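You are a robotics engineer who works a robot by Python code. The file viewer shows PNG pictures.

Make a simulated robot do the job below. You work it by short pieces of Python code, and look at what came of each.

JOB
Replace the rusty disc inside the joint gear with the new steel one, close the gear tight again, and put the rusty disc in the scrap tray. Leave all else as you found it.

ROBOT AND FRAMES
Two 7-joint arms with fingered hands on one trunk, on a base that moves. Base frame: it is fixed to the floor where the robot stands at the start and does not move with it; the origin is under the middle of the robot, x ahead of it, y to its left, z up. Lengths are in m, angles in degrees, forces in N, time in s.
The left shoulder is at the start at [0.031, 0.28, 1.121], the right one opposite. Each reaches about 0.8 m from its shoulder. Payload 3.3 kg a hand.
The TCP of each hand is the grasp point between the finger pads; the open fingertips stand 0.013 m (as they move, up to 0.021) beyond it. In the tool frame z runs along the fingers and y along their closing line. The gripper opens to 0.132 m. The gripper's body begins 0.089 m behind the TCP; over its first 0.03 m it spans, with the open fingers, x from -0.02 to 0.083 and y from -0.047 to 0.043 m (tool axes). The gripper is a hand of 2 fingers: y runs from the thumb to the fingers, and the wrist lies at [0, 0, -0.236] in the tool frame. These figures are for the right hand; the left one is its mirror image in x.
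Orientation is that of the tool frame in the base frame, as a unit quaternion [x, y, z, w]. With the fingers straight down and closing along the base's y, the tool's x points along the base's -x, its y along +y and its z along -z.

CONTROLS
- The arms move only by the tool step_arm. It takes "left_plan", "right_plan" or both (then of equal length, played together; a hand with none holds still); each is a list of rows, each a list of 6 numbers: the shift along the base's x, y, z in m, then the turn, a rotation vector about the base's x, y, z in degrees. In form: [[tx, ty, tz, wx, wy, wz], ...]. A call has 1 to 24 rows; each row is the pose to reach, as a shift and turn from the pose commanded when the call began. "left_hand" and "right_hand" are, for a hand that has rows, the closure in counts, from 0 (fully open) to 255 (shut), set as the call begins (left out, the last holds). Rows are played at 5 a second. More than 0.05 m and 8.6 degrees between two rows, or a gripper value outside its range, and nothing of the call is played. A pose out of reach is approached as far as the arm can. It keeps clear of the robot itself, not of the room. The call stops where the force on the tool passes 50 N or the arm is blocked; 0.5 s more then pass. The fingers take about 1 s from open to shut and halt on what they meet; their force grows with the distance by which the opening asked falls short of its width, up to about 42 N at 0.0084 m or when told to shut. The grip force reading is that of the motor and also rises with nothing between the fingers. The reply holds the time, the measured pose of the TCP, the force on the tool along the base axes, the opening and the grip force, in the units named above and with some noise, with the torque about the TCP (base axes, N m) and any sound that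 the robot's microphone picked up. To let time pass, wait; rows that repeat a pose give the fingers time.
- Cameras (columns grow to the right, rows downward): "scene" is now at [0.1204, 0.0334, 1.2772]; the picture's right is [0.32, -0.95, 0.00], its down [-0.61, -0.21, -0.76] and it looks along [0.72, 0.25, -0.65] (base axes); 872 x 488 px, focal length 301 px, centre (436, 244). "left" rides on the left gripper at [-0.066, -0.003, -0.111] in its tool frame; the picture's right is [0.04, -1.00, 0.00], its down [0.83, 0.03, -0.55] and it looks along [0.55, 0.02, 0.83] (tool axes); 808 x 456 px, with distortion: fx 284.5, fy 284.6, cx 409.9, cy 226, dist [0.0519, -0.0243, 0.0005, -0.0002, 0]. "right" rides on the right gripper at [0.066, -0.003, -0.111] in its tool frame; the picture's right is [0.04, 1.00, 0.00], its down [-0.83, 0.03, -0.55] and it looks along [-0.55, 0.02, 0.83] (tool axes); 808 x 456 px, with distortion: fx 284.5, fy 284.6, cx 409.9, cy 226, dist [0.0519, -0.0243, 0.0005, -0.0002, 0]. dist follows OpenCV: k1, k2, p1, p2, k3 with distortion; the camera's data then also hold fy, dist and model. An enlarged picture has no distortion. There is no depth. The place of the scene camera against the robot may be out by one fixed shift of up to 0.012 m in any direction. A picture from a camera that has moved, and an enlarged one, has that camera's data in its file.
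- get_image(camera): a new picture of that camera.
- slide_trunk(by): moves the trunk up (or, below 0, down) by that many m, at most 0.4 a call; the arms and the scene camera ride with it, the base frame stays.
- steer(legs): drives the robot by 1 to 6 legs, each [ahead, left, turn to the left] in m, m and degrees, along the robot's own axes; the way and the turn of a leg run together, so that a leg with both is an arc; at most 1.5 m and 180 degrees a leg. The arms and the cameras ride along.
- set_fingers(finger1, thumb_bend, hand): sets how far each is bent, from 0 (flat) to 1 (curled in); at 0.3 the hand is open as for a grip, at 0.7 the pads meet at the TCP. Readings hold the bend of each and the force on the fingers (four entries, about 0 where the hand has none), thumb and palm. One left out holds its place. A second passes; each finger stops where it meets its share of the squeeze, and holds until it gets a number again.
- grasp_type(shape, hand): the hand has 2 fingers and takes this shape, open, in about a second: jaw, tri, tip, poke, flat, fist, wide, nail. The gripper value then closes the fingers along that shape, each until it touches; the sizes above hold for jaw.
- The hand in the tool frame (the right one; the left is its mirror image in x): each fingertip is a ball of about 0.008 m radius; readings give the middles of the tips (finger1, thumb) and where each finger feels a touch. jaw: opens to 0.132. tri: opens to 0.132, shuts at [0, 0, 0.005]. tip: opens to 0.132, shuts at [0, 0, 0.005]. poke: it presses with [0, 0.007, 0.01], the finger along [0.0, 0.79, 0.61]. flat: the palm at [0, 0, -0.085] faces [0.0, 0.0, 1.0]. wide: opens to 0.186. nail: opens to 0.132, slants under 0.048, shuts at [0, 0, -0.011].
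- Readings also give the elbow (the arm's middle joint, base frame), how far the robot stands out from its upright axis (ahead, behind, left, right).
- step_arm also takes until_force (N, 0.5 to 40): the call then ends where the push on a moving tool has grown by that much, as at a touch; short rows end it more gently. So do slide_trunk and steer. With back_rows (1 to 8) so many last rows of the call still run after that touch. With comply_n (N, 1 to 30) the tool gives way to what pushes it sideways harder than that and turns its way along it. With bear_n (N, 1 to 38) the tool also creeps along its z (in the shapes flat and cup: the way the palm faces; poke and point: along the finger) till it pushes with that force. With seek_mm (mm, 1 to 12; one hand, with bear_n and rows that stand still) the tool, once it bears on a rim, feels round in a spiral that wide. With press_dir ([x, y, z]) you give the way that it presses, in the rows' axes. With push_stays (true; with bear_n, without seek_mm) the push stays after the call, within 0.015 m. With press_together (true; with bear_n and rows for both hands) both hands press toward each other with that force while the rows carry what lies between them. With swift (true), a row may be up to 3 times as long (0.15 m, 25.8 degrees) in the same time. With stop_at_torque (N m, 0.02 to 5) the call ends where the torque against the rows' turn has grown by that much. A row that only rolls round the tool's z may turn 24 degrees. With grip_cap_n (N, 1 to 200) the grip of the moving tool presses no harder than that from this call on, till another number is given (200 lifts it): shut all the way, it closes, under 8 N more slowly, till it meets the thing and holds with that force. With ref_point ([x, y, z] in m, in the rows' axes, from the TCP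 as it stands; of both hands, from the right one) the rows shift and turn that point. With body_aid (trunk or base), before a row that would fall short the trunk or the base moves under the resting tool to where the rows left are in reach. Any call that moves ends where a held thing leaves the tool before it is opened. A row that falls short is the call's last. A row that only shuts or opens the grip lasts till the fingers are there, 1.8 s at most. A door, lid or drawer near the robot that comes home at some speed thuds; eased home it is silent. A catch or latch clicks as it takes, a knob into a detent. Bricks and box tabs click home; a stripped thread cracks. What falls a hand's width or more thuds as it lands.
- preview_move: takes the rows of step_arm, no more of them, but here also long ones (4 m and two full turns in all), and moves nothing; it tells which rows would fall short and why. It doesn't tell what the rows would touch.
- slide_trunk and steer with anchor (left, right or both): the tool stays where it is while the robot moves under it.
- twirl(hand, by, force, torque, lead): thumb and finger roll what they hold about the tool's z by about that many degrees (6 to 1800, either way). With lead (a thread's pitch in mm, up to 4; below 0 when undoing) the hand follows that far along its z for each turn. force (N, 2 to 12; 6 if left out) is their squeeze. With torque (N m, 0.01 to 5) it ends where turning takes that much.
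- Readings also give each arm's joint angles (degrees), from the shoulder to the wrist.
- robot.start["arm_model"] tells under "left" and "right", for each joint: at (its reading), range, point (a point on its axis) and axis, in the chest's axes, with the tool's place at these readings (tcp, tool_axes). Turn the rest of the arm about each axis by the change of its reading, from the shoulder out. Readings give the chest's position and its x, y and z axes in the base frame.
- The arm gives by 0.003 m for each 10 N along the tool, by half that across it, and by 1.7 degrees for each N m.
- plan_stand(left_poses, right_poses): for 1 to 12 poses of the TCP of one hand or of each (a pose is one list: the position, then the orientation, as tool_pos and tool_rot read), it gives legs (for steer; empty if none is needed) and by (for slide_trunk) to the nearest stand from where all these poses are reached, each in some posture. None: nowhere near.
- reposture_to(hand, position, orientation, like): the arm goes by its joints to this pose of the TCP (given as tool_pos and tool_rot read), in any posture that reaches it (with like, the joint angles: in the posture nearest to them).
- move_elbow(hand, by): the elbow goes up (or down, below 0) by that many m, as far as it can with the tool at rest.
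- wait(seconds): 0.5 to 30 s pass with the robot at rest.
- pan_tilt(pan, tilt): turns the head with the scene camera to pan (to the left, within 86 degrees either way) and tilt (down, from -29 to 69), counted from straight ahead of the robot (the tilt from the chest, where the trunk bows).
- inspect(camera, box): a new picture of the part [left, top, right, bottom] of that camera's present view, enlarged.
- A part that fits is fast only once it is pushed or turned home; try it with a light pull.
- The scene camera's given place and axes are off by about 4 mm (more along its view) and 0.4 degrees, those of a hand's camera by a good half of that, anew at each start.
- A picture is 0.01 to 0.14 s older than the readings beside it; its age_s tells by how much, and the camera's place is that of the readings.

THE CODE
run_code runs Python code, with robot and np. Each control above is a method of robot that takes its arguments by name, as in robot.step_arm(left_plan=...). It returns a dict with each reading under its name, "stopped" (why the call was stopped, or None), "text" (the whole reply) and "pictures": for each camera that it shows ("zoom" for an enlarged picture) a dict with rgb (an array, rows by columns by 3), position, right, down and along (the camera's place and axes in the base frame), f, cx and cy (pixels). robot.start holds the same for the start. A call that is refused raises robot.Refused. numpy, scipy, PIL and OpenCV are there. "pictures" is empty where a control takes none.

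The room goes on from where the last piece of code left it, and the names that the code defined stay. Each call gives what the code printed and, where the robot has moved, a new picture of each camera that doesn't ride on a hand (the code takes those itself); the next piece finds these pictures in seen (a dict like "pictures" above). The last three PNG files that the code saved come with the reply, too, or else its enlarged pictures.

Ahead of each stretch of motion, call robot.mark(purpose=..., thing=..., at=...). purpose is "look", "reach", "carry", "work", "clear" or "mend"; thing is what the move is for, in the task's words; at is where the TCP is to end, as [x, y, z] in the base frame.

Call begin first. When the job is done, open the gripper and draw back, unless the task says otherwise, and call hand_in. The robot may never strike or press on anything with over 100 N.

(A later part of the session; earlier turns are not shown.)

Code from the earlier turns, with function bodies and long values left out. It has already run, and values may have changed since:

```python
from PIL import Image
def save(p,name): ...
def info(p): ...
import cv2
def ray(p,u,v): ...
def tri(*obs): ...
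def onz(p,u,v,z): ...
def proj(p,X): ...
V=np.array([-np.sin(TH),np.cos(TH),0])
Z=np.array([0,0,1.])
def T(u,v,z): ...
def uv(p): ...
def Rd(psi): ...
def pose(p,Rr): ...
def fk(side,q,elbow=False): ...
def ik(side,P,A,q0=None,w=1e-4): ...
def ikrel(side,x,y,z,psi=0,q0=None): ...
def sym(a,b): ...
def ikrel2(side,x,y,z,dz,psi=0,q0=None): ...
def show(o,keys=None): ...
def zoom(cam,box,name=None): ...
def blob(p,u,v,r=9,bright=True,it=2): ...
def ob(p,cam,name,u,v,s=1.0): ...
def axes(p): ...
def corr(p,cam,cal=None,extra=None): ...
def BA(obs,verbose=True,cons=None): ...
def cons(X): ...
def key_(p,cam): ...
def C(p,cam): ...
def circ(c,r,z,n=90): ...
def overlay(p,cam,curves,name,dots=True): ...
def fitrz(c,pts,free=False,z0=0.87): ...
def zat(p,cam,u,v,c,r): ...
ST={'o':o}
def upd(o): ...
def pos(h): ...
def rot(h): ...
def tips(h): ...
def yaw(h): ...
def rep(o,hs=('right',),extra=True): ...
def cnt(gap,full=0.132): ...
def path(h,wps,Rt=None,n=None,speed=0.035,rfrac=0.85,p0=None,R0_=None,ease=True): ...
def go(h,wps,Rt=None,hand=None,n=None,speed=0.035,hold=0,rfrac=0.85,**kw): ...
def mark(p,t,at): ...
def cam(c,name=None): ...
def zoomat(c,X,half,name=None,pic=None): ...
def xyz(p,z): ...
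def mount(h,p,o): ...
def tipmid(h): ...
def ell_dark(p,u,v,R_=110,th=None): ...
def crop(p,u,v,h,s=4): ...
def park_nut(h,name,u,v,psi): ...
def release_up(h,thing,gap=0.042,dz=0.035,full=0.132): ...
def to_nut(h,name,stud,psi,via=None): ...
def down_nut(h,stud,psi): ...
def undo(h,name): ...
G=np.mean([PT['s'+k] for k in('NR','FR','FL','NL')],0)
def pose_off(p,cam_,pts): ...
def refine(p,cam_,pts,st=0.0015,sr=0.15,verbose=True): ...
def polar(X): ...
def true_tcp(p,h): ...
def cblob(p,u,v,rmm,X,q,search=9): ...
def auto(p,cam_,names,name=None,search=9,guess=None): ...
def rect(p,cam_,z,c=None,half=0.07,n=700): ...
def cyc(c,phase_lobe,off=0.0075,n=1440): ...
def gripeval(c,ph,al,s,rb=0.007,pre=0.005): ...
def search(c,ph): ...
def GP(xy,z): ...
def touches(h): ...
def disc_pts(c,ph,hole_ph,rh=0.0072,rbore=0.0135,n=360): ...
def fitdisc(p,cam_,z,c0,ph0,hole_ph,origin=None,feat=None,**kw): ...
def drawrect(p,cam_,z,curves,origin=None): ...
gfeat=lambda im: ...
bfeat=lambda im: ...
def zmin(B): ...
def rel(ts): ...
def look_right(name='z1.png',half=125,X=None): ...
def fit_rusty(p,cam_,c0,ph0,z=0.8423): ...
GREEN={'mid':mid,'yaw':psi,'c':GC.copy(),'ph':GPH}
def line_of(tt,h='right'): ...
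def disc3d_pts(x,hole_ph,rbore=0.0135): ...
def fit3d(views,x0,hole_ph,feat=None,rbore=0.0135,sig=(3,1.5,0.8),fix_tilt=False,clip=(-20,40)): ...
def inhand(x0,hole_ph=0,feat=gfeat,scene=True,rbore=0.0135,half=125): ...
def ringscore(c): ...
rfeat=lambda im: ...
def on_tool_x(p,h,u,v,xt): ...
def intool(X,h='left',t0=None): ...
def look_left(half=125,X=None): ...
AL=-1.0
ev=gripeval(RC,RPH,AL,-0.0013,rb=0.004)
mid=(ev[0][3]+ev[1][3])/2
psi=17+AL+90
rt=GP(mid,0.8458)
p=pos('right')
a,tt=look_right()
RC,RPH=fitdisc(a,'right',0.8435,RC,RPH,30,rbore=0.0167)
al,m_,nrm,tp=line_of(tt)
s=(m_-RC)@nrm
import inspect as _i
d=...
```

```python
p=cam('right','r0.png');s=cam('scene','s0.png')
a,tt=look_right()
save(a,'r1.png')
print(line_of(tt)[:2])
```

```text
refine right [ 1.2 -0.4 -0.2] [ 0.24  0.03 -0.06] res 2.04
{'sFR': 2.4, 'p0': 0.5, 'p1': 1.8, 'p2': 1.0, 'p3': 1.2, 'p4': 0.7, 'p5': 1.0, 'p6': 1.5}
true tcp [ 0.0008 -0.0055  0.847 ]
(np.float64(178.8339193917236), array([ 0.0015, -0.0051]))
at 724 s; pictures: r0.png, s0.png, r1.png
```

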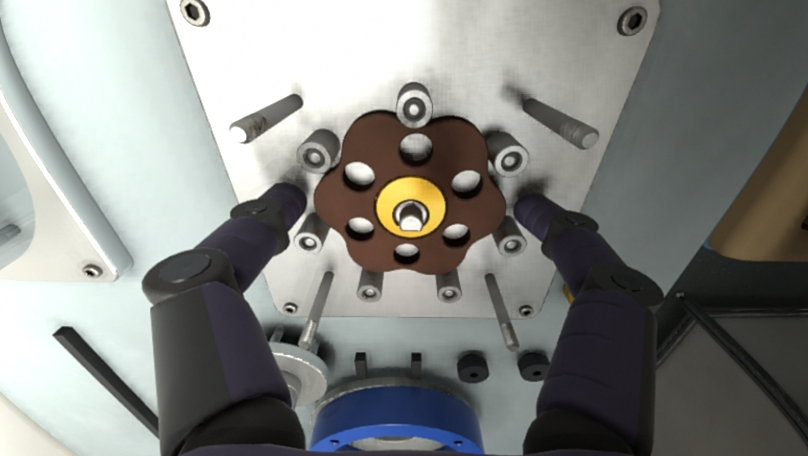

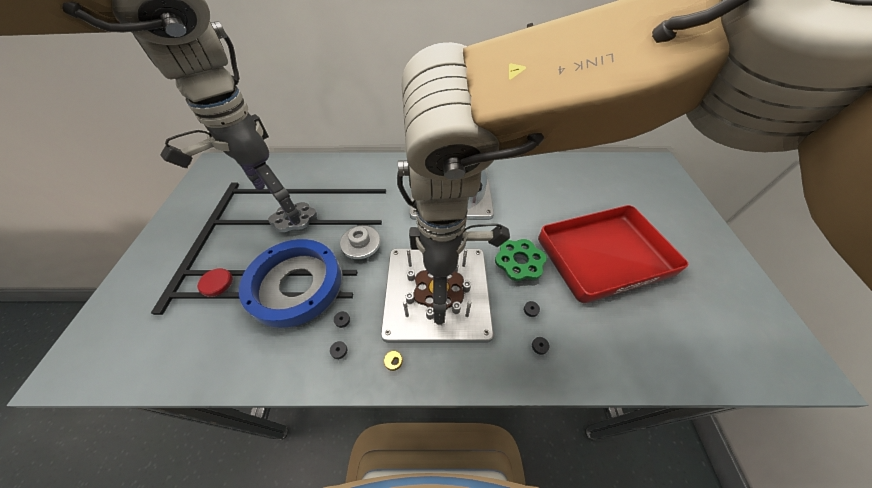

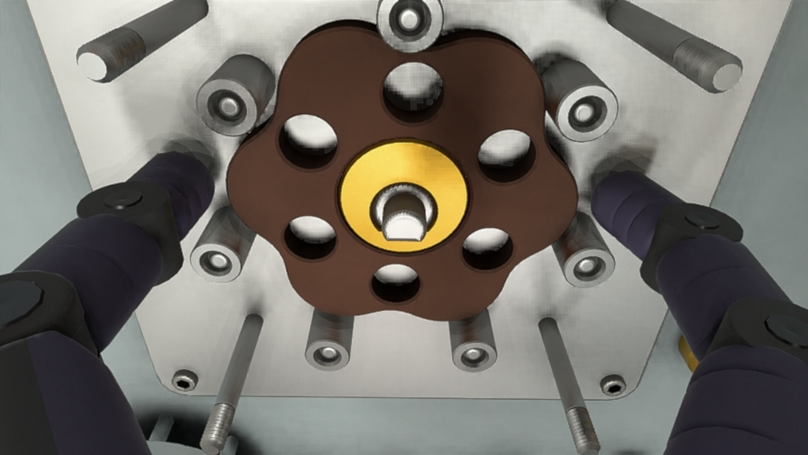

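```python
mark('reach','rusty disc',pos('right'))
o=rep(robot.step_arm(right_plan=[[0,0,0,0,0,0]]*5,right_hand=cnt(0.068),grip_cap_n=15,bear_n=2),('right',))
print(touches('right'))
a,tt=look_right();save(a,'r1.png')
print(line_of(tt)[:2])
```

```text
t 725.9 stopped: None
  > left_mean force: [-0.15, 0.09, 0.08]
  > right_mean force: [0.38, -0.88, 1.61]
  > right_touch: [[-0.001, 0.0439, 0.0057], [-0.0016, -0.0452, 0.0064]]
  > right joints allow a turn about the tool's z of: [170.0, -90.0]
  > stops so far: 1, the hardest at 76 N
  right uvz [0.665  0.0199 0.8462] yaw 105.8 zaxis [ 0.003  0.002 -1.   ] F [-0.3, -1.0, 2.2] Tq [-0.02, -0.03, -0.01] gap 0.081 grip 15.4 [13.7, 0.0, 0.0, 0.0, 13.1, 0.0]
    tips [[-0.0006, 0.0476, 0.0052], [-0.0002, -0.0506, 0.0052]] q [111.9, -11.3, -113.3, 83.6, -64.8, 21.4, 7.1]
[array([0.6211, 0.0218, 0.8404]), array([0.7102, 0.0207, 0.8399])]
refine right [-0.  -0.6  1.2] [0.07 0.01 0.07] res 1.44
{'p0': 1.3, 'p1': 0.9, 'p2': 0.5, 'p3': 1.6, 'p4': 0.4, 'p5': 0.9, 'p6': 1.3}
true tcp [-0.0014 -0.0067  0.8475]
(np.float64(178.61415574285883), array([ 0.0001, -0.0063]))
at 726 s; pictures: scene, r1.png
```

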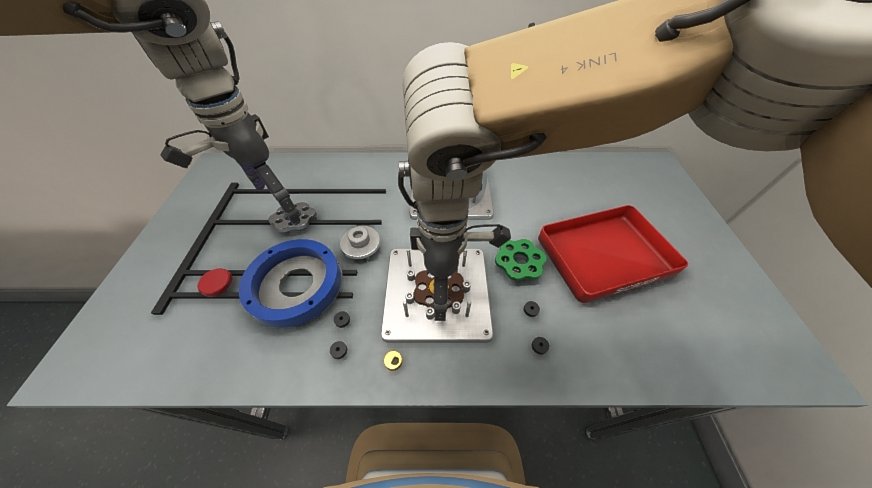

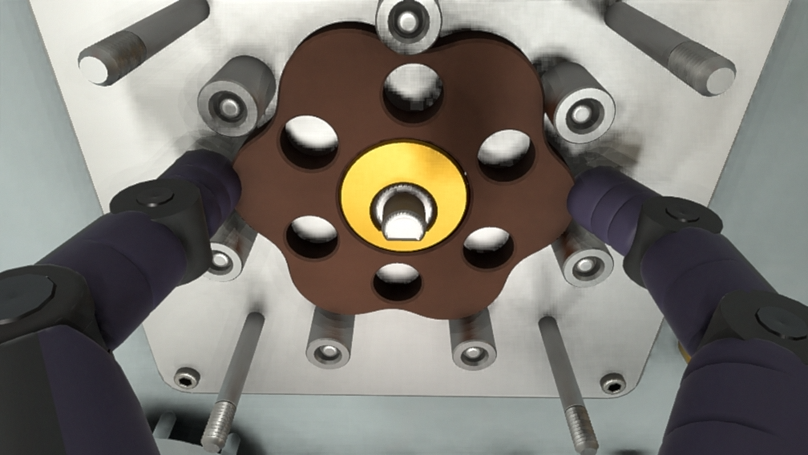

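```python
RUST={'grip':pos('right').copy(),'rot':rot('right'),'pic0':a,'tt':tt}
mark('carry','rusty disc',T(0.755,-0.282,0.84))
o=rep(robot.step_arm(right_plan=[[0,0,z,0,0,0] for z in (0.002,0.005,0.008,0.011)]),('right',))
print(touches('right'))
a,tt=look_right();save(a,'r1.png')
c1=zoomat('scene',xyz(G,0.86),42,'s1.png')
```

```text
t 727.6 stopped: stopped in row 4 (right hand): the held thing left the tool; the commanded pose is now the measured one
  > right joints allow a turn about the tool's z of: [170.0, -90.0]
  > stops so far: 1, the hardest at 76 N
  > stopped in row 4 (right hand): the held thing left the tool; the commanded pose is now the measured one
  right uvz [0.6641 0.0229 0.8549] yaw 105.8 zaxis [ 0.002  0.001 -1.   ] F [-0.9, 0.5, 0.4] Tq [0.02, 0.0, 0.01] gap 0.0674 grip 0.0 [0.0, 0.0, 0.1, 0.0, 0.0, 0.0]
    tips [[0.0003, 0.0423, 0.0048], [-0.0003, -0.0427, 0.0045]] q [113.0, -11.1, -112.4, 83.9, -65.5, 22.4, 7.3]
[]
refine right [ 0.3 -0.9  1. ] [0.26 0.06 0.01] res 1.56
{'sNR': 1.4, 'sFR': 1.9, 'p1': 1.4, 'p2': 0.8, 'p3': 0.3, 'p4': 0.8, 'p5': 0.9, 'p6': 1.6}
true tcp [-0.0019 -0.0037  0.8562]
at 728 s; pictures: scene, r1.png, s1.png
```

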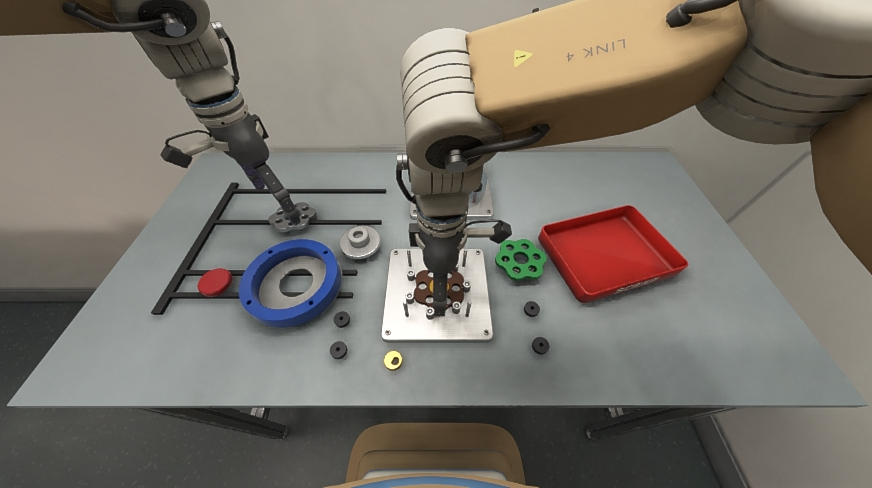

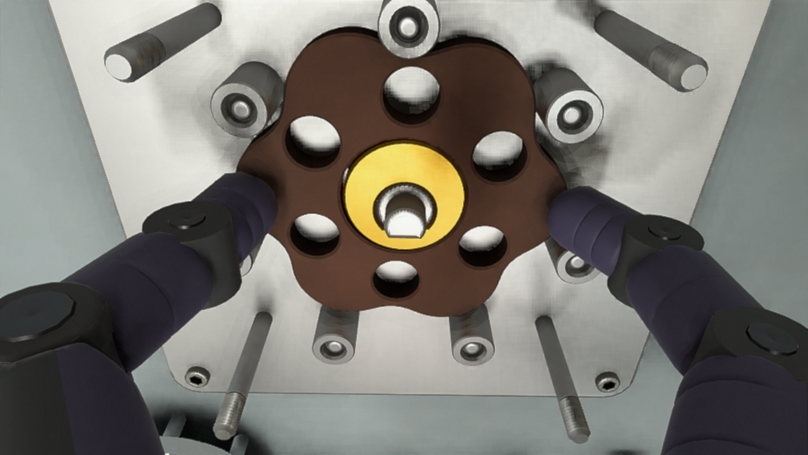

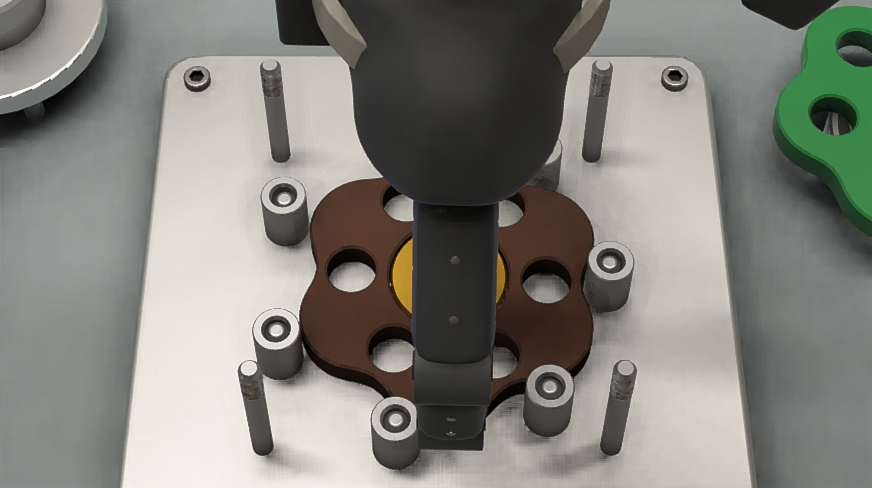

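```python
tp=tips('right');print([uv(t_) for t_ in tp])
near=min(tp,key=lambda t_:uv(t_)[0])
z1=zoomat('scene',near,24,'a1.png')
pl=cam('left','a2.png')
z2=zoomat('right',near,45,'a3.png')
c,ph=fitdisc(a,'right',0.8435,RC,RPH,30,rbore=0.0167);print(c,ph)
```

```text
[array([0.6218, 0.0235, 0.85  ]), array([0.7068, 0.0224, 0.8505])]
[ 0.0008 -0.0041] -3.351362690891799
at 728 s; pictures: a1.png, a2.png, a3.png
```

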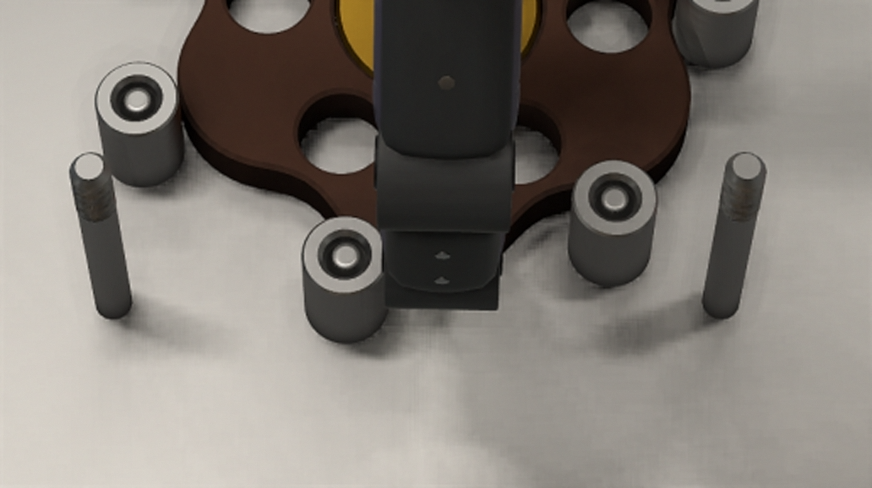

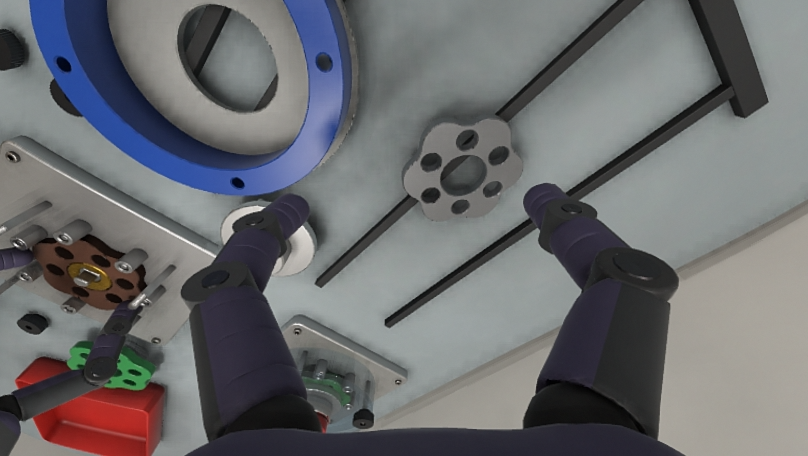

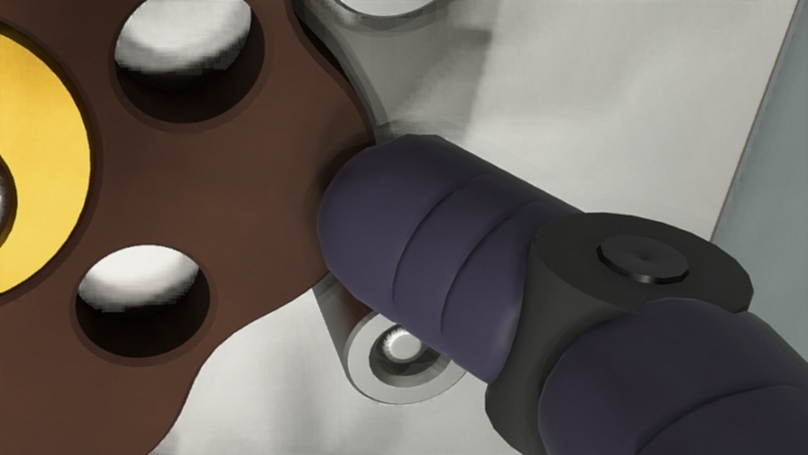

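```python
far=max(tp,key=lambda t_:uv(t_)[0])
z1=zoomat('left',far,38,'a1.png')
z2=zoomat('left',near,38,'a2.png')
tl=tips('left');z3=zoomat('scene',tl[0],24,'a3.png')
print(ST['right_shape'] if 'right_shape' in ST else [k for k in ST])
print({k:ST[k] for k in ST if 'bend' in k})
```

```text
['o']
{}
at 728 s; pictures: a1.png, a2.png, a3.png
```

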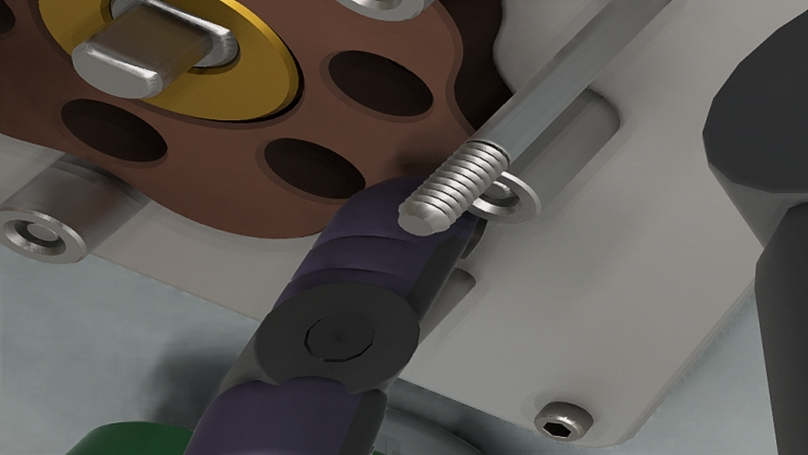

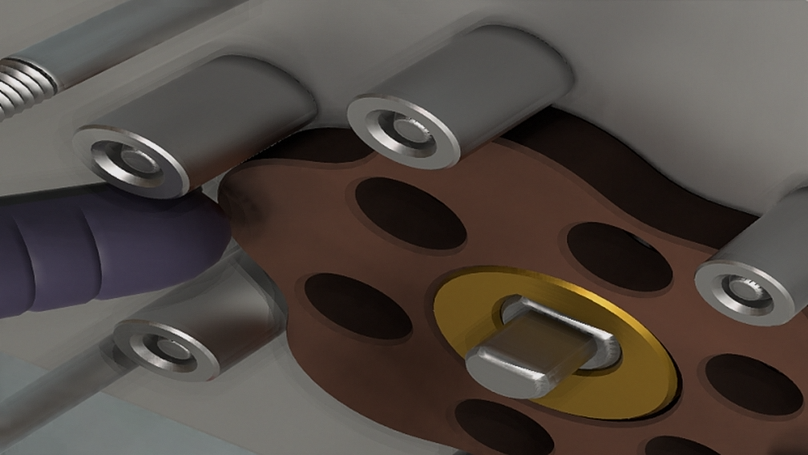

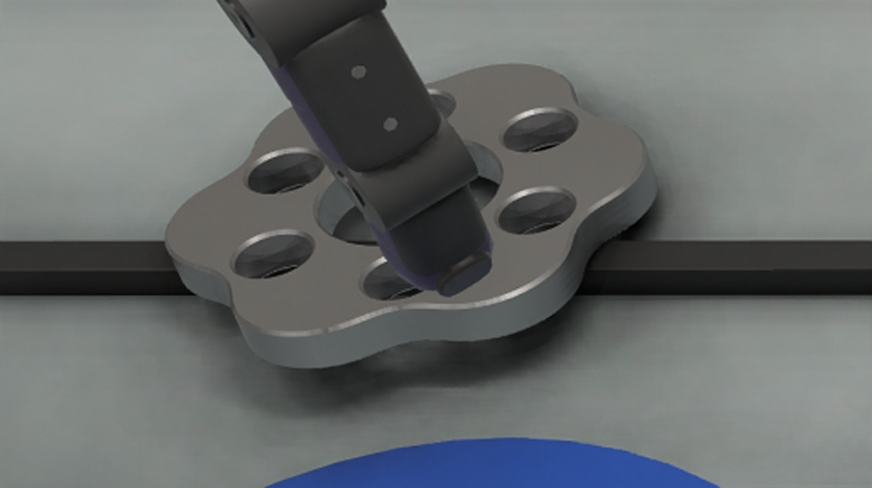

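```python
save(GREEN['pic0'],'a1.png')
P_,_=disc_pts(c,ph,30,rbore=0.0167)
Image.fromarray(drawrect(a,'right',0.8435,[P_[::2]])).save('a2.png')
c_,ph_=fitdisc(RUST['pic0'],'right',0.8435,RC,RPH,30,rbore=0.0167);print(c_,ph_)
P_,_=disc_pts(c_,ph_,30,rbore=0.0167)
Image.fromarray(drawrect(RUST['pic0'],'right',0.8435,[P_[::2]])).save('a3.png')
print(ST['o']['text'])
```

```text
[-0.     -0.0035] -2.7190840760296475
t: 727.6
left_tool_pos: [0.6677, 0.5191, 0.9154]
left_tool_rot: [0.974, -0.226, 0.003, 0.001]
left_wrist_force: [0.2, 0.2, -0.7]
left_torque: [-0.01, -0.01, 0.01]
left_finger_gap: 0.0997
left_finger_force: 0.1
left_shape: nail
left_bend: [0.39, 0.41]
left_finger forces: [0.0, 0.0, 0.0, 0.1, 0.0, 0.1]
left_fingertips: [[0.0006, 0.0587, 0.006], [0.0, -0.0584, 0.0053]]
left_joint angles: [122.0, 16.7, -133.5, 71.8, -65.5, 36.9, 9.1]
left_elbow: [0.4493, 0.53, 1.259]
right_tool_pos: [0.6284, 0.2161, 0.8549]
right_tool_rot: [0.798, -0.603, 0.0, -0.001]
right_wrist_force: [-0.9, 0.5, 0.4]
right_torque: [0.02, 0.0, 0.01]
right_finger_gap: 0.0674
right_finger_force: 0.0
right_shape: tip
right_bend: [0.49, 0.5]
right_finger forces: [0.0, 0.0, 0.1, 0.0, 0.0, 0.0]
right_fingertips: [[0.0003, 0.0423, 0.0048], [-0.0003, -0.0427, 0.0045]]
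right_joint angles: [113.0, -11.1, -112.4, 83.9, -65.5, 22.4, 7.3]
right_elbow: [0.6168, 0.0134, 1.2273]
right joints allow a turn about the tool's z of: [170.0, -90.0]
trunk travel left (down, up): [-0.418, 0.343]
robot x, y, heading: [0.2779, 0.1143, 17.2]
stands out: [0.554, 0.289, 0.422, 0.34]
chest position: [0.2904, 0.1201, 1.1357]
chest axes: [[0.9541, 0.2954, -0.049], [-0.2959, 0.9552, -0.0012], [0.0465, 0.0156, 0.9988]]
head pan, tilt: [-0.1, 52.1]
stops so far: 1, the hardest at 76 N
stopped in row 4 (right hand): the held thing left the tool; the commanded pose is now the measured one
at 728 s; pictures: a1.png, a2.png, a3.png
```

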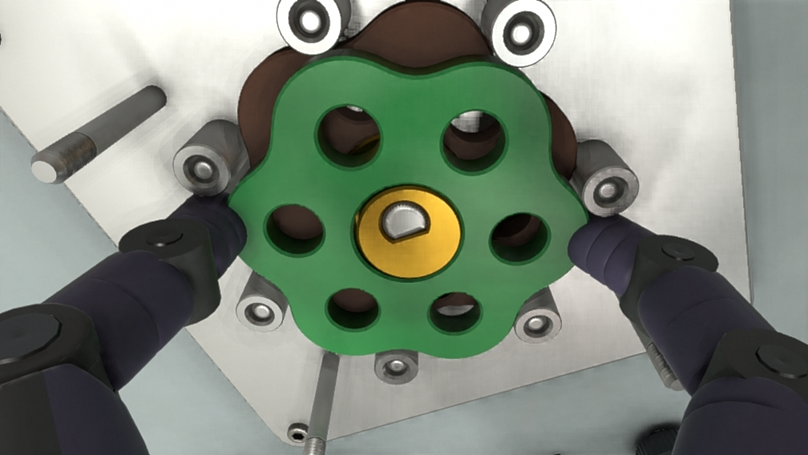

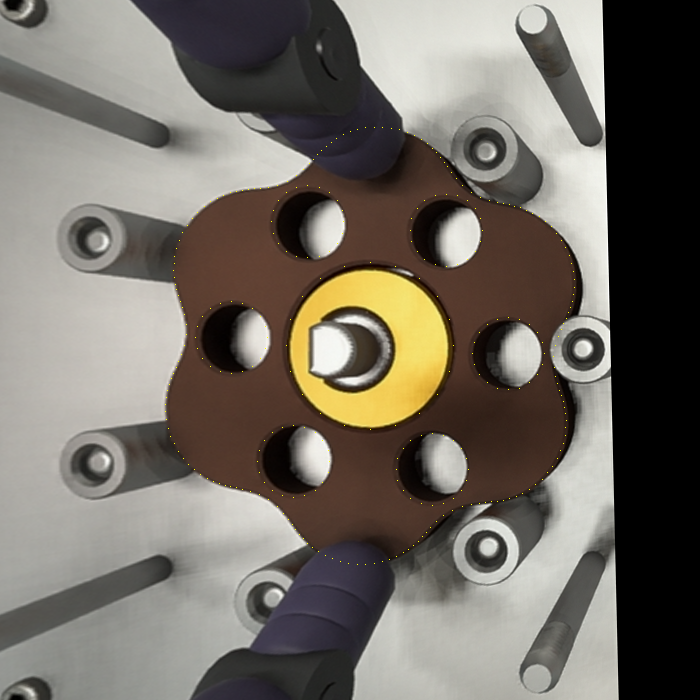

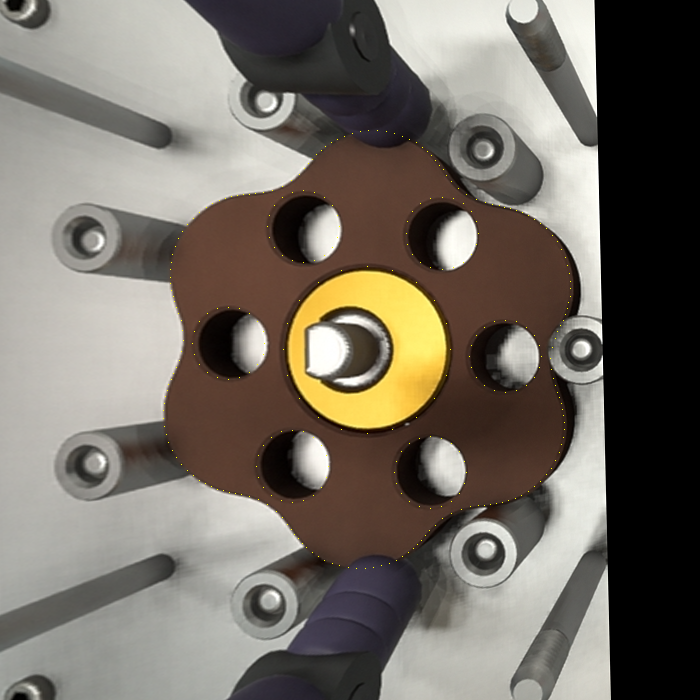

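```python
RC,RPH=c,ph
for al in(-3,-2.5,-2,-1.3):
    for s in(-0.0022,-0.0015,-0.001,-0.0005):
        g=gripeval(RC,RPH,al,s,rb=0.006);print(al,s,[(round(x[0],1),round(x[1]*1000,1)) for x in g])
tgt=T(0.6660,0.0214,0.8440)
mark('mend','rusty disc',tgt)
o=go('right',[xyz(pos('right')+(tgt-pos('right'))*0.5,0.859)],Rd(105.0),hand=cnt(0.097),n=2,hold=1)
o=go('right',[xyz(tgt,0.853),tgt],Rd(105.0),n=6,until_force=6)
print(touches('right'),o.get('right_touch'))
a,tt=look_right();save(a,'r1.png')
al,mid,nrm,tp=line_of(tt);print(al,mid,tp)
c,ph=fitdisc(a,'right',0.8435,RC,RPH,30,rbore=0.0167);print(c,ph)
g=gripeval(c,ph,al,(mid-c)@nrm,rb=0.006);print([(round(x[0],1),round(x[1]*1000,1)) for x in g])
```

```text
-3 -0.0022 [(np.float64(-4.9), np.float64(5.6)), (np.float64(-5.7), np.float64(-0.3))]
-3 -0.0015 [(np.float64(-3.4), np.float64(5.0)), (np.float64(-4.2), np.float64(-0.9))]
-3 -0.001 [(np.float64(-1.9), np.float64(4.4)), (np.float64(-2.7), np.float64(-1.5))]
-3 -0.0005 [(np.float64(-1.1), np.float64(4.2)), (np.float64(-1.9), np.float64(-1.8))]
-2.5 -0.0022 [(np.float64(-4.6), np.float64(5.3)), (np.float64(-6.7), np.float64(0.2))]
-2.5 -0.0015 [(np.float64(-3.1), np.float64(4.7)), (np.float64(-5.2), np.float64(-0.3))]
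-2.5 -0.001 [(np.float64(-1.6), np.float64(4.2)), (np.float64(-3.7), np.float64(-0.9))]
-2.5 -0.0005 [(np.float64(-0.1), np.float64(3.6)), (np.float64(-2.2), np.float64(-1.5))]
-2 -0.0022 [(np.float64(-3.6), np.float64(4.7)), (np.float64(-7.0), np.float64(0.5))]
-2 -0.0015 [(np.float64(-2.1), np.float64(4.2)), (np.float64(-5.5), np.float64(-0.0))]
-2 -0.001 [(np.float64(-0.6), np.float64(3.6)), (np.float64(-3.9), np.float64(-0.6))]
-2 -0.0005 [(np.float64(0.2), np.float64(3.3)), (np.float64(-3.2), np.float64(-0.9))]
-1.3 -0.0022 [(np.float64(-2.8), np.float64(4.2)), (np.float64(-8.5), np.float64(1.4))]
-1.3 -0.0015 [(np.float64(-1.3), np.float64(3.6)), (np.float64(-6.3), np.float64(0.5))]
-1.3 -0.001 [(np.float64(0.2), np.float64(3.0)), (np.float64(-4.8), np.float64(-0.0))]
-1.3 -0.0005 [(np.float64(1.0), np.float64(2.7)), (np.float64(-4.0), np.float64(-0.3))]
t 728.5 stopped: None
  > right joints allow a turn about the tool's z of: [170.0, -90.0]
  > stops so far: 1, the hardest at 76 N
  right uvz [0.6652 0.0212 0.8603] yaw 105.1 zaxis [-0.003  0.    -1.   ] F [0.4, 0.5, -0.5] Tq [-0.02, 0.0, 0.0] gap 0.0947 grip 0.0 [0.0, 0.1, 0.0, 0.0, 0.0, 0.1]
    tips [[-0.0001, 0.0558, 0.0057], [0.0002, -0.0566, 0.0058]] q [113.5, -11.0, -112.0, 83.7, -66.0, 23.0, 7.7]
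t 730.2 stopped: None
  > right_touch: [[-0.0003, 0.0594, 0.0137], [0.0015, -0.0621, 0.0139]]
  > right joints allow a turn about the tool's z of: [170.0, -90.0]
  > stops so far: 1, the hardest at 76 N
  right uvz [0.6663 0.0221 0.8453] yaw 105.1 zaxis [-0.007  0.003 -1.   ] F [0.0, 0.3, 5.6] Tq [-0.05, 0.19, 0.03] gap 0.0954 grip 0.1 [4.3, 0.1, 0.0, 0.0, 1.2, 0.0]
    tips [[0.0002, 0.0563, 0.0043], [0.0002, -0.0566, 0.0058]] q [111.4, -11.5, -113.3, 82.5, -65.1, 21.9, 7.0]
[array([0.6068, 0.0244, 0.832 ]), array([0.7282, 0.0186, 0.831 ])] [[-0.0003, 0.0594, 0.0137], [0.0015, -0.0621, 0.0139]]
refine right [ 0.5 -0.4  1.7] [0.08 0.02 0.04] res 1.44
{'p0': 1.4, 'p1': 0.7, 'p2': 0.3, 'p3': 1.5, 'p4': 0.6, 'p5': 1.0, 'p6': 1.4}
true tcp [ 0.0004 -0.0044  0.8471]
178.1165583645417 [ 0.0005 -0.0046] [array([-0.0559, -0.0027]), array([ 0.0569, -0.0064])]
[ 0.0008 -0.0039] -3.29086965980828
[(np.float64(3.1), np.float64(-1.1)), (np.float64(-0.1), np.float64(3.1))]
at 730 s; pictures: scene, r1.png
```

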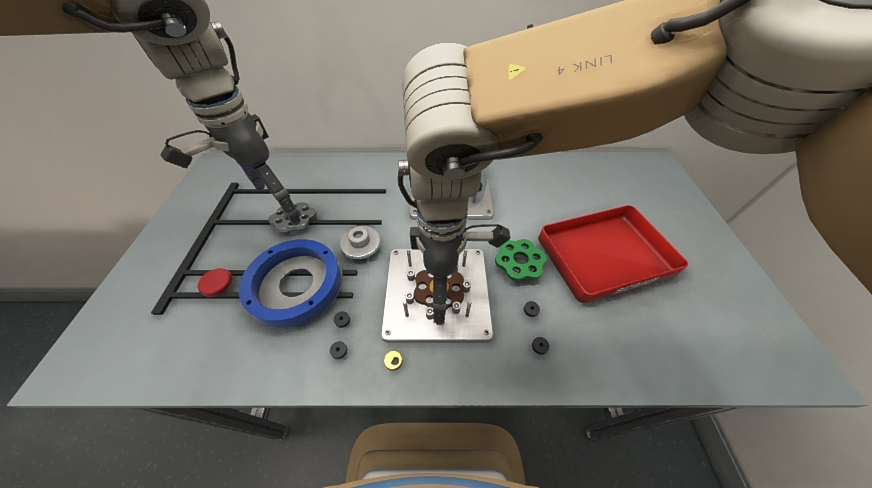

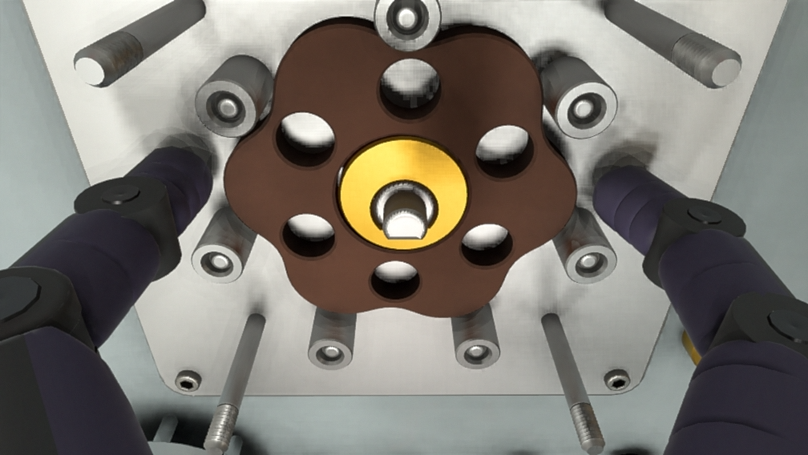

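```python
RC,RPH=c,ph
mark('reach','rusty disc',pos('right'))
o=rep(robot.step_arm(right_plan=[[0,0,-0.0005,0,0,0]]*4,right_hand=cnt(0.068),grip_cap_n=17),('right',))
print(touches('right'))
RUST={'grip':pos('right').copy(),'rot':rot('right')}
mark('carry','rusty disc',T(0.755,-0.282,0.84))
o=rep(robot.step_arm(right_plan=[[0,0,z,0,0,0] for z in (0.0015,0.003,0.0045,0.006)]),('right',))
print(touches('right'))
a,tt=look_right();save(a,'r1.png')
c1=zoomat('scene',xyz(G,0.86),42,'s1.png')
```

```text
t 731.3 stopped: None
  > left_mean force: [0.07, -0.1, 0.28]
  > right_mean force: [-0.24, -0.83, 7.29]
  > right_touch: [[-0.0011, 0.0459, 0.0077], [-0.0002, -0.0452, 0.0052]]
  > right joints allow a turn about the tool's z of: [170.0, -90.0]
  > stops so far: 1, the hardest at 76 N
  right uvz [0.6663 0.0221 0.8454] yaw 105.1 zaxis [-0.007  0.003 -1.   ] F [-0.6, -0.6, 7.9] Tq [-0.06, 0.21, -0.07] gap 0.0809 grip 17.0 [18.6, 0.0, 0.1, 0.0, 15.6, 0.1]
    tips [[0.0001, 0.0496, 0.0046], [-0.0004, -0.0488, 0.0047]] q [111.4, -11.5, -113.3, 82.5, -65.1, 21.9, 7.0]
[array([0.6204, 0.0247, 0.838 ]), array([0.7114, 0.0208, 0.8399])]
t 732.8 stopped: stopped in row 4 (right hand): the force on the tool passed its limit at 65 N (the readings are from after the stop); the commanded pose is now the measured one
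  > right_touch: [[-0.0027, 0.0431, 0.0132], [-0.0014, -0.0458, 0.0124]]
  > right joints allow a turn about the tool's z of: [170.0, -90.0]
  > stops so far: 2, the hardest at 76 N
  > stopped in row 4 (right hand): the force on the tool passed its limit at 65 N (the readings are from after the stop); the commanded pose is now the measured one
  right uvz [0.6657 0.0223 0.8524] yaw 105.1 zaxis [-0.006  0.001 -1.   ] F [-1.5, -1.0, -1.1] Tq [-0.03, 0.08, 0.04] gap 0.0649 grip 16.7 [16.0, 0.0, 0.0, 0.0, 12.5, 0.0]
    tips [[0.0013, 0.0402, 0.0057], [0.0002, -0.0404, 0.0053]] q [112.3, -11.2, -112.6, 83.0, -65.7, 22.4, 7.2]
[array([0.6227, 0.0265, 0.8394]), array([0.7115, 0.0222, 0.8397])]
refine right [0.3 0.7 0.7] [ 0.21  0.04 -0.07] res 1.7999999999999998
{'sFR': 2.1, 'p1': 1.3, 'p2': 1.0, 'p3': 0.8, 'p4': 0.7, 'p5': 0.5, 'p6': 1.3}
true tcp [-0.0002 -0.0027  0.8534]
at 733 s; hardest force stop 65 N; pictures: scene, r1.png, s1.png
```

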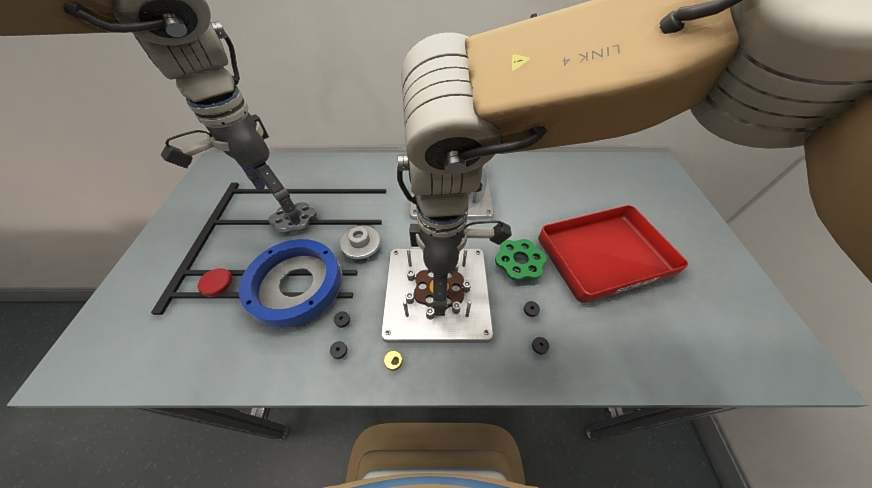

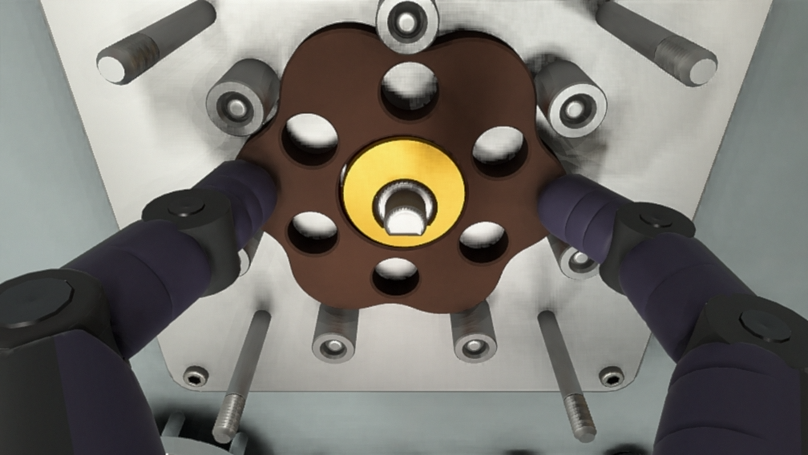

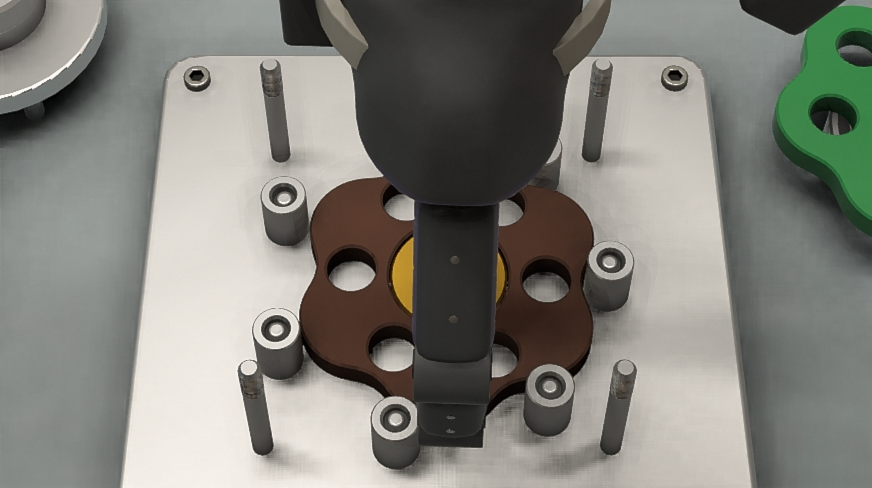

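```python
RUST={'grip':pos('right').copy(),'rot':rot('right'),'pic0':a,'tt':tt,'s0':c1}
o=rep(robot.step_arm(right_plan=[[0,0,z,0,0,0] for z in (0.001,0.002,0.003,0.004,0.004,0.004)]),('right',))
print(touches('right'))
c1=zoomat('scene',xyz(G,0.86),42,'s1.png')
a=zoomat('right',xyz(G,0.85),125,'r1.png')
```

```text
t 734.3 stopped: stopped in row 6 (right hand): the held thing left the tool; the commanded pose is now the measured one
  > left_mean force: [0.7, 0.25, -0.4]
  > right_mean force: [-0.15, -0.19, 0.99]
  > right_touch: [[-0.0033, 0.0439, 0.0147], -]
  > right joints allow a turn about the tool's z of: [170.0, -90.0]
  > stops so far: 2, the hardest at 76 N
  > stopped in row 6 (right hand): the held thing left the tool; the commanded pose is now the measured one
  right uvz [0.667  0.0218 0.8554] yaw 105.2 zaxis [-0.003  0.    -1.   ] F [0.4, -1.0, 0.2] Tq [0.0, 0.02, 0.02] gap 0.068 grip 0.0 [0.4, 0.0, 0.0, 0.0, 0.0, 0.0]
    tips [[0.0001, 0.0423, 0.0053], [-0.0003, -0.0421, 0.0051]] q [112.8, -11.2, -112.5, 82.7, -65.9, 22.8, 7.0]
[array([0.6232, 0.0265, 0.8408]), None]
at 734 s; pictures: scene, s1.png, r1.png
```

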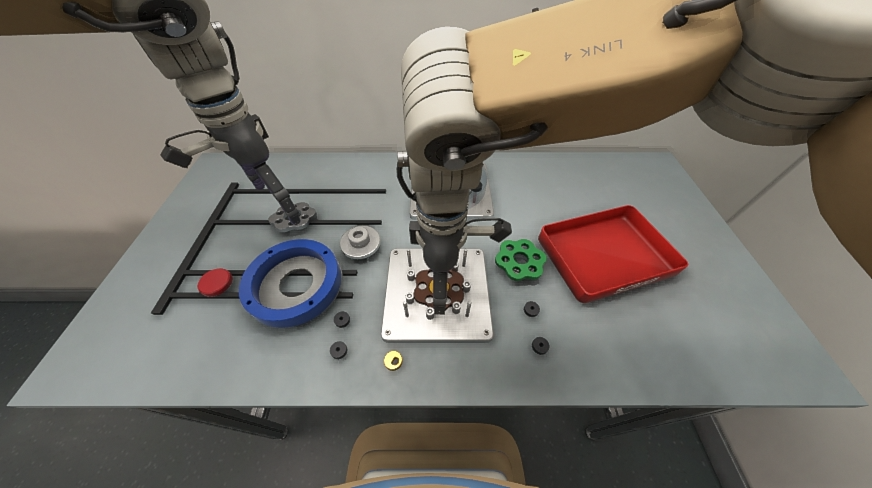

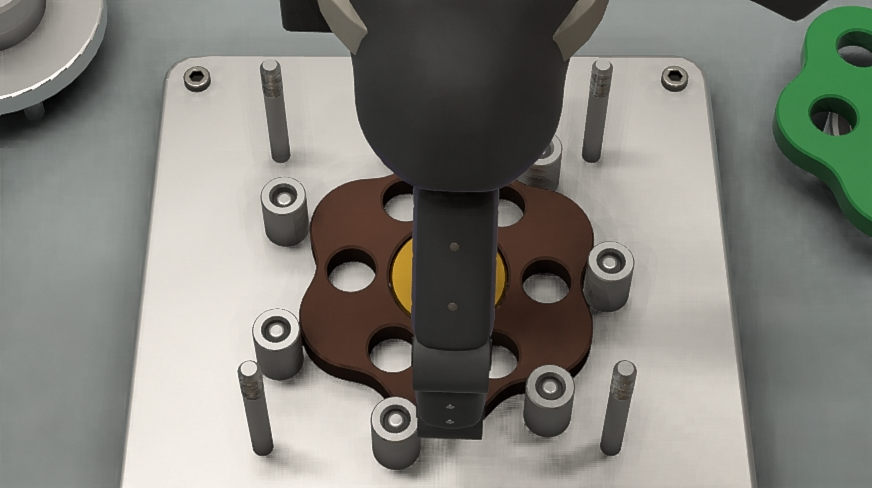

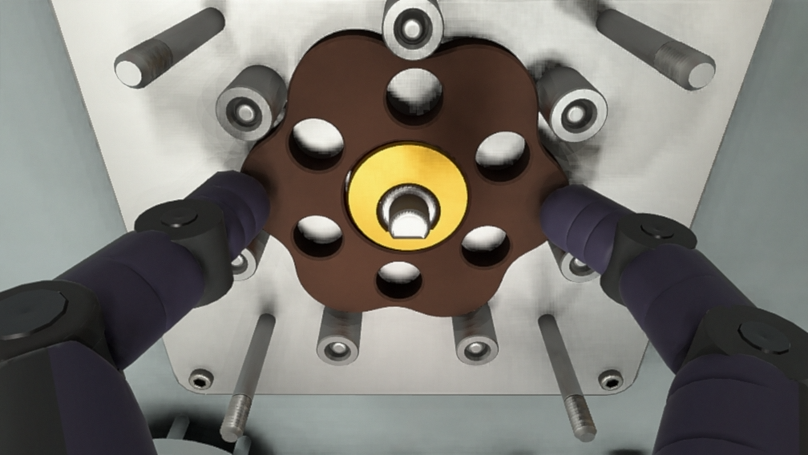

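```python
print(robot.start['pictures'].keys(), robot.start.get('left_shape'), robot.start.get('left_fingertips'))
for k in robot.start['pictures']:
    if k=='left': save(robot.start['pictures'][k],'a1.png')
pl=cam('left','a2.png')
pics=[k for k,v in globals().items() if isinstance(v,dict) and 'rgb' in v]
print(pics)
```

```text
dict_keys(['scene', 'right', 'left']) jaw [[-0.0001, 0.0739, 0.0048], [0.0008, -0.0747, 0.0051]]
['s0', 'L', 'R', 'z1', 'z2', 'z3', 'zr1', 'zr2', 'zd', 'a', 'b', 'zt', 'zc', 'zl', 'R1', 'L1', 'S1', 'gS', 'gR', 'mR', 'p', 'gL', 'rS', 'rR', 'a1', 'a2', 'a3', 'nS', 'q', 'c1', 'c2', 'c3', 'k0', 'k1', 'k2', 's1', 's2', 'k3', 'cv0', 'in_s', 'in_l', 'in_r', 'qs', 'qr', 'in_l2', 'ql', 'rg0', 'b_s', 'b_l', 'b_r', 'mesh0', 'qa', 'h_s', 'mesh1', 'g_s', 'g_r', 'nd', 'nd_s', 'mesh2', 'bz', 'qb', 'r_s', 'r_r', 'gz', 'z1_', 'z2_', 'n_l', 'n_s', 'pl']
at 734 s; pictures: a1.png, a2.png
```

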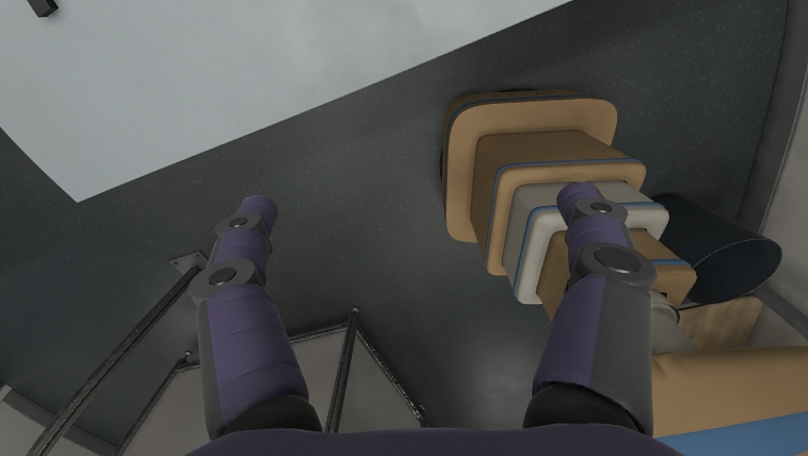

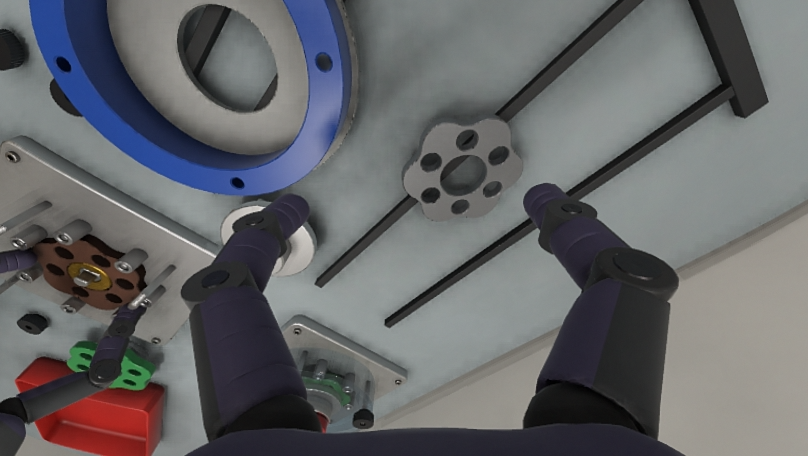

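```python
K_=np.array([[284.5,0,409.9],[0,284.6,226],[0,0,1]]);D_=np.array([0.0519,-0.0243,0.0005,-0.0002,0])
def fing(px,h='left',xs=0.0095):
    sg=-1 if h=='left' else 1
    cp=np.array([sg*0.066,-0.003,-0.111]);r=np.array([0.04,sg*1.0,0]);d=np.array([-sg*0.83,0.03,-0.55]);al=np.array([-sg*0.55,0.02,0.83])
    n=cv2.undistortPoints(np.array([[px]],float),K_,D_)[0,0];ray=r*n[0]+d*n[1]+al
    t=(sg*xs-cp[0])/ray[0];return (cp+t*ray)[1:]
for nm,tipy,pts in [('jaw132 f1',(0.0739,0.005),[(238,222),(223,276)]),('jaw132 th',(-0.0747,0.005),[(602,207),(615,260)]),('nail100 f1',(0.0585,0.0057),[(254,219),(214,279)]),('nail100 th',(-0.0585,0.0055),[(571,208),(635,263)])]:
    j1,j2=fing(pts[0]),fing(pts[1],xs=0.011);t_=np.array(tipy);d1=t_-j1;d2=j1-j2;sg=np.sign(t_[0])
    print(nm,j1.round(4),j2.round(4),'distal len',np.linalg.norm(d1).round(4),'slant in',np.degrees(np.arctan2(-sg*d1[0],d1[1])).round(1),'mid slant',np.degrees(np.arctan2(-sg*d2[0],d2[1])).round(1))
# contact sheet of stored hand pictures with whole view
full=[k for k in pics if globals()[k]['rgb'].shape[1]==808 and abs(globals()[k].get('f',0)-284.5)<1]
print(full)
for k in ['L','R','L1','R1','gR','mR','gL','rR']:
    print(k,globals()[k]['f'],globals()[k]['rgb'].shape)
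```

```text
jaw132 f1 [ 0.0645 -0.019 ] [ 0.0522 -0.0504] distal len 0.0258 slant in -21.4 mid slant -21.3
jaw132 th [-0.0729 -0.0172] [-0.0587 -0.0486] distal len 0.0223 slant in -4.7 mid slant -24.3
nail100 f1 [ 0.0593 -0.0172] [ 0.0541 -0.0515] distal len 0.0229 slant in 1.9 mid slant -8.5
nail100 th [-0.0617 -0.0172] [-0.0631 -0.0501] distal len 0.0229 slant in 8.0 mid slant 2.5
['L', 'R', 'R1', 'L1', 'p', 'c2', 'cv0', 'rg0', 'pl']
L 284.5 (456, 808, 3)
R 284.5 (456, 808, 3)
L1 284.5 (456, 808, 3)
R1 284.5 (456, 808, 3)
gR 717.5 (455, 808, 3)
mR 1222.4 (455, 808, 3)
gL 604.4 (455, 808, 3)
rR 602.3 (455, 808, 3)
at 734 s; pictures: none, as the robot has not moved
```

```python
tgt=T(0.6660,0.0212,0.8430)
mark('mend','rusty disc',tgt)
o=go('right',[xyz(tgt,0.861)],Rd(105.0),n=2)
o=rep(robot.grasp_type(shape='jaw',hand='right'),('right',))
o=go('right',[xyz(tgt,0.853),tgt],Rd(105.0),hand=cnt(0.097),n=7,until_force=6)
print(touches('right'),o.get('right_touch'),o['right_bend'])
p=cam('right','r0.png')
a,tt=look_right();save(a,'r1.png')
al,mid,nrm,tp=line_of(tt);print(al,mid,tp)
c,ph=fitdisc(a,'right',0.8435,RC,RPH,30,rbore=0.0167);print(c,ph)
g=gripeval(c,ph,al,(mid-c)@nrm,rb=0.006);print([(round(x[0],1),round(x[1]*1000,1)) for x in g])
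```

```text
t 734.9 stopped: None
  > right joints allow a turn about the tool's z of: [170.0, -100.0]
  > stops so far: 2, the hardest at 76 N
  right uvz [0.6658 0.0213 0.862 ] yaw 105.1 zaxis [-0.002 -0.001 -1.   ] F [-0.2, 0.5, -0.6] Tq [0.01, 0.0, -0.01] gap 0.0679 grip 0.2 [0.1, 0.1, 0.0, 0.1, 0.0, 0.0]
    tips [[0.0001, 0.0423, 0.0053], [-0.0003, -0.0421, 0.0051]] q [113.5, -10.8, -111.8, 83.5, -66.3, 23.0, 7.4]
t 735.8 stopped: None
  > stops so far: 2, the hardest at 76 N
  right uvz [0.6657 0.0214 0.8617] yaw 105.2 zaxis [-0.003  0.    -1.   ] F [0.1, 0.2, -1.4] Tq [0.02, 0.01, 0.01] gap 0.1249 grip 0.0 [0.1, 0.0, 0.0, 0.1, 0.0, 0.0]
    tips [[0.0001, 0.0736, 0.0058], [0.0002, -0.073, 0.0052]] q [113.4, -10.9, -111.9, 83.4, -66.3, 23.1, 7.3]
t 737.8 stopped: stopped in row 7 (right hand): the force on the tool changed by as much as was asked; the commanded pose now lies on the row's line, as far along as the tool got
  > right joints allow a turn about the tool's z of: [170.0, -90.0]
  > stops so far: 2, the hardest at 76 N
  > stopped in row 7 (right hand): the force on the tool changed by as much as was asked; the commanded pose now lies on the row's line, as far along as the tool got
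  right uvz [0.6673 0.021  0.8455] yaw 104.7 zaxis [ 0.004 -0.002 -1.   ] F [0.5, -0.2, -0.1] Tq [-0.03, -0.03, 0.0] gap 0.0965 grip 0.1 [0.0, 0.1, 0.0, 0.0, 0.1, 0.0]
    tips [[0.0002, 0.058, 0.0046], [-0.0006, -0.0561, 0.0037]] q [111.5, -11.3, -112.8, 83.3, -65.6, 20.9, 8.0]
[] None [0.4, 0.41]
refine right [0.7 0.5 1.2] [ 0.07 -0.01  0.07] res 1.2
{'p0': 1.2, 'p1': 0.7, 'p2': 0.8, 'p3': 1.3, 'p4': 0.7, 'p5': 0.7, 'p6': 1.1}
true tcp [ 0.0016 -0.0046  0.8467]
178.10500229795403 [ 0.0007 -0.0044] [array([-0.0563, -0.0025]), array([ 0.0577, -0.0063])]
[ 0.0009 -0.0039] -3.4335382979941325
[(np.float64(3.0), np.float64(-1.2)), (np.float64(-0.7), np.float64(2.9))]
at 738 s; pictures: scene, r0.png, r1.png
```

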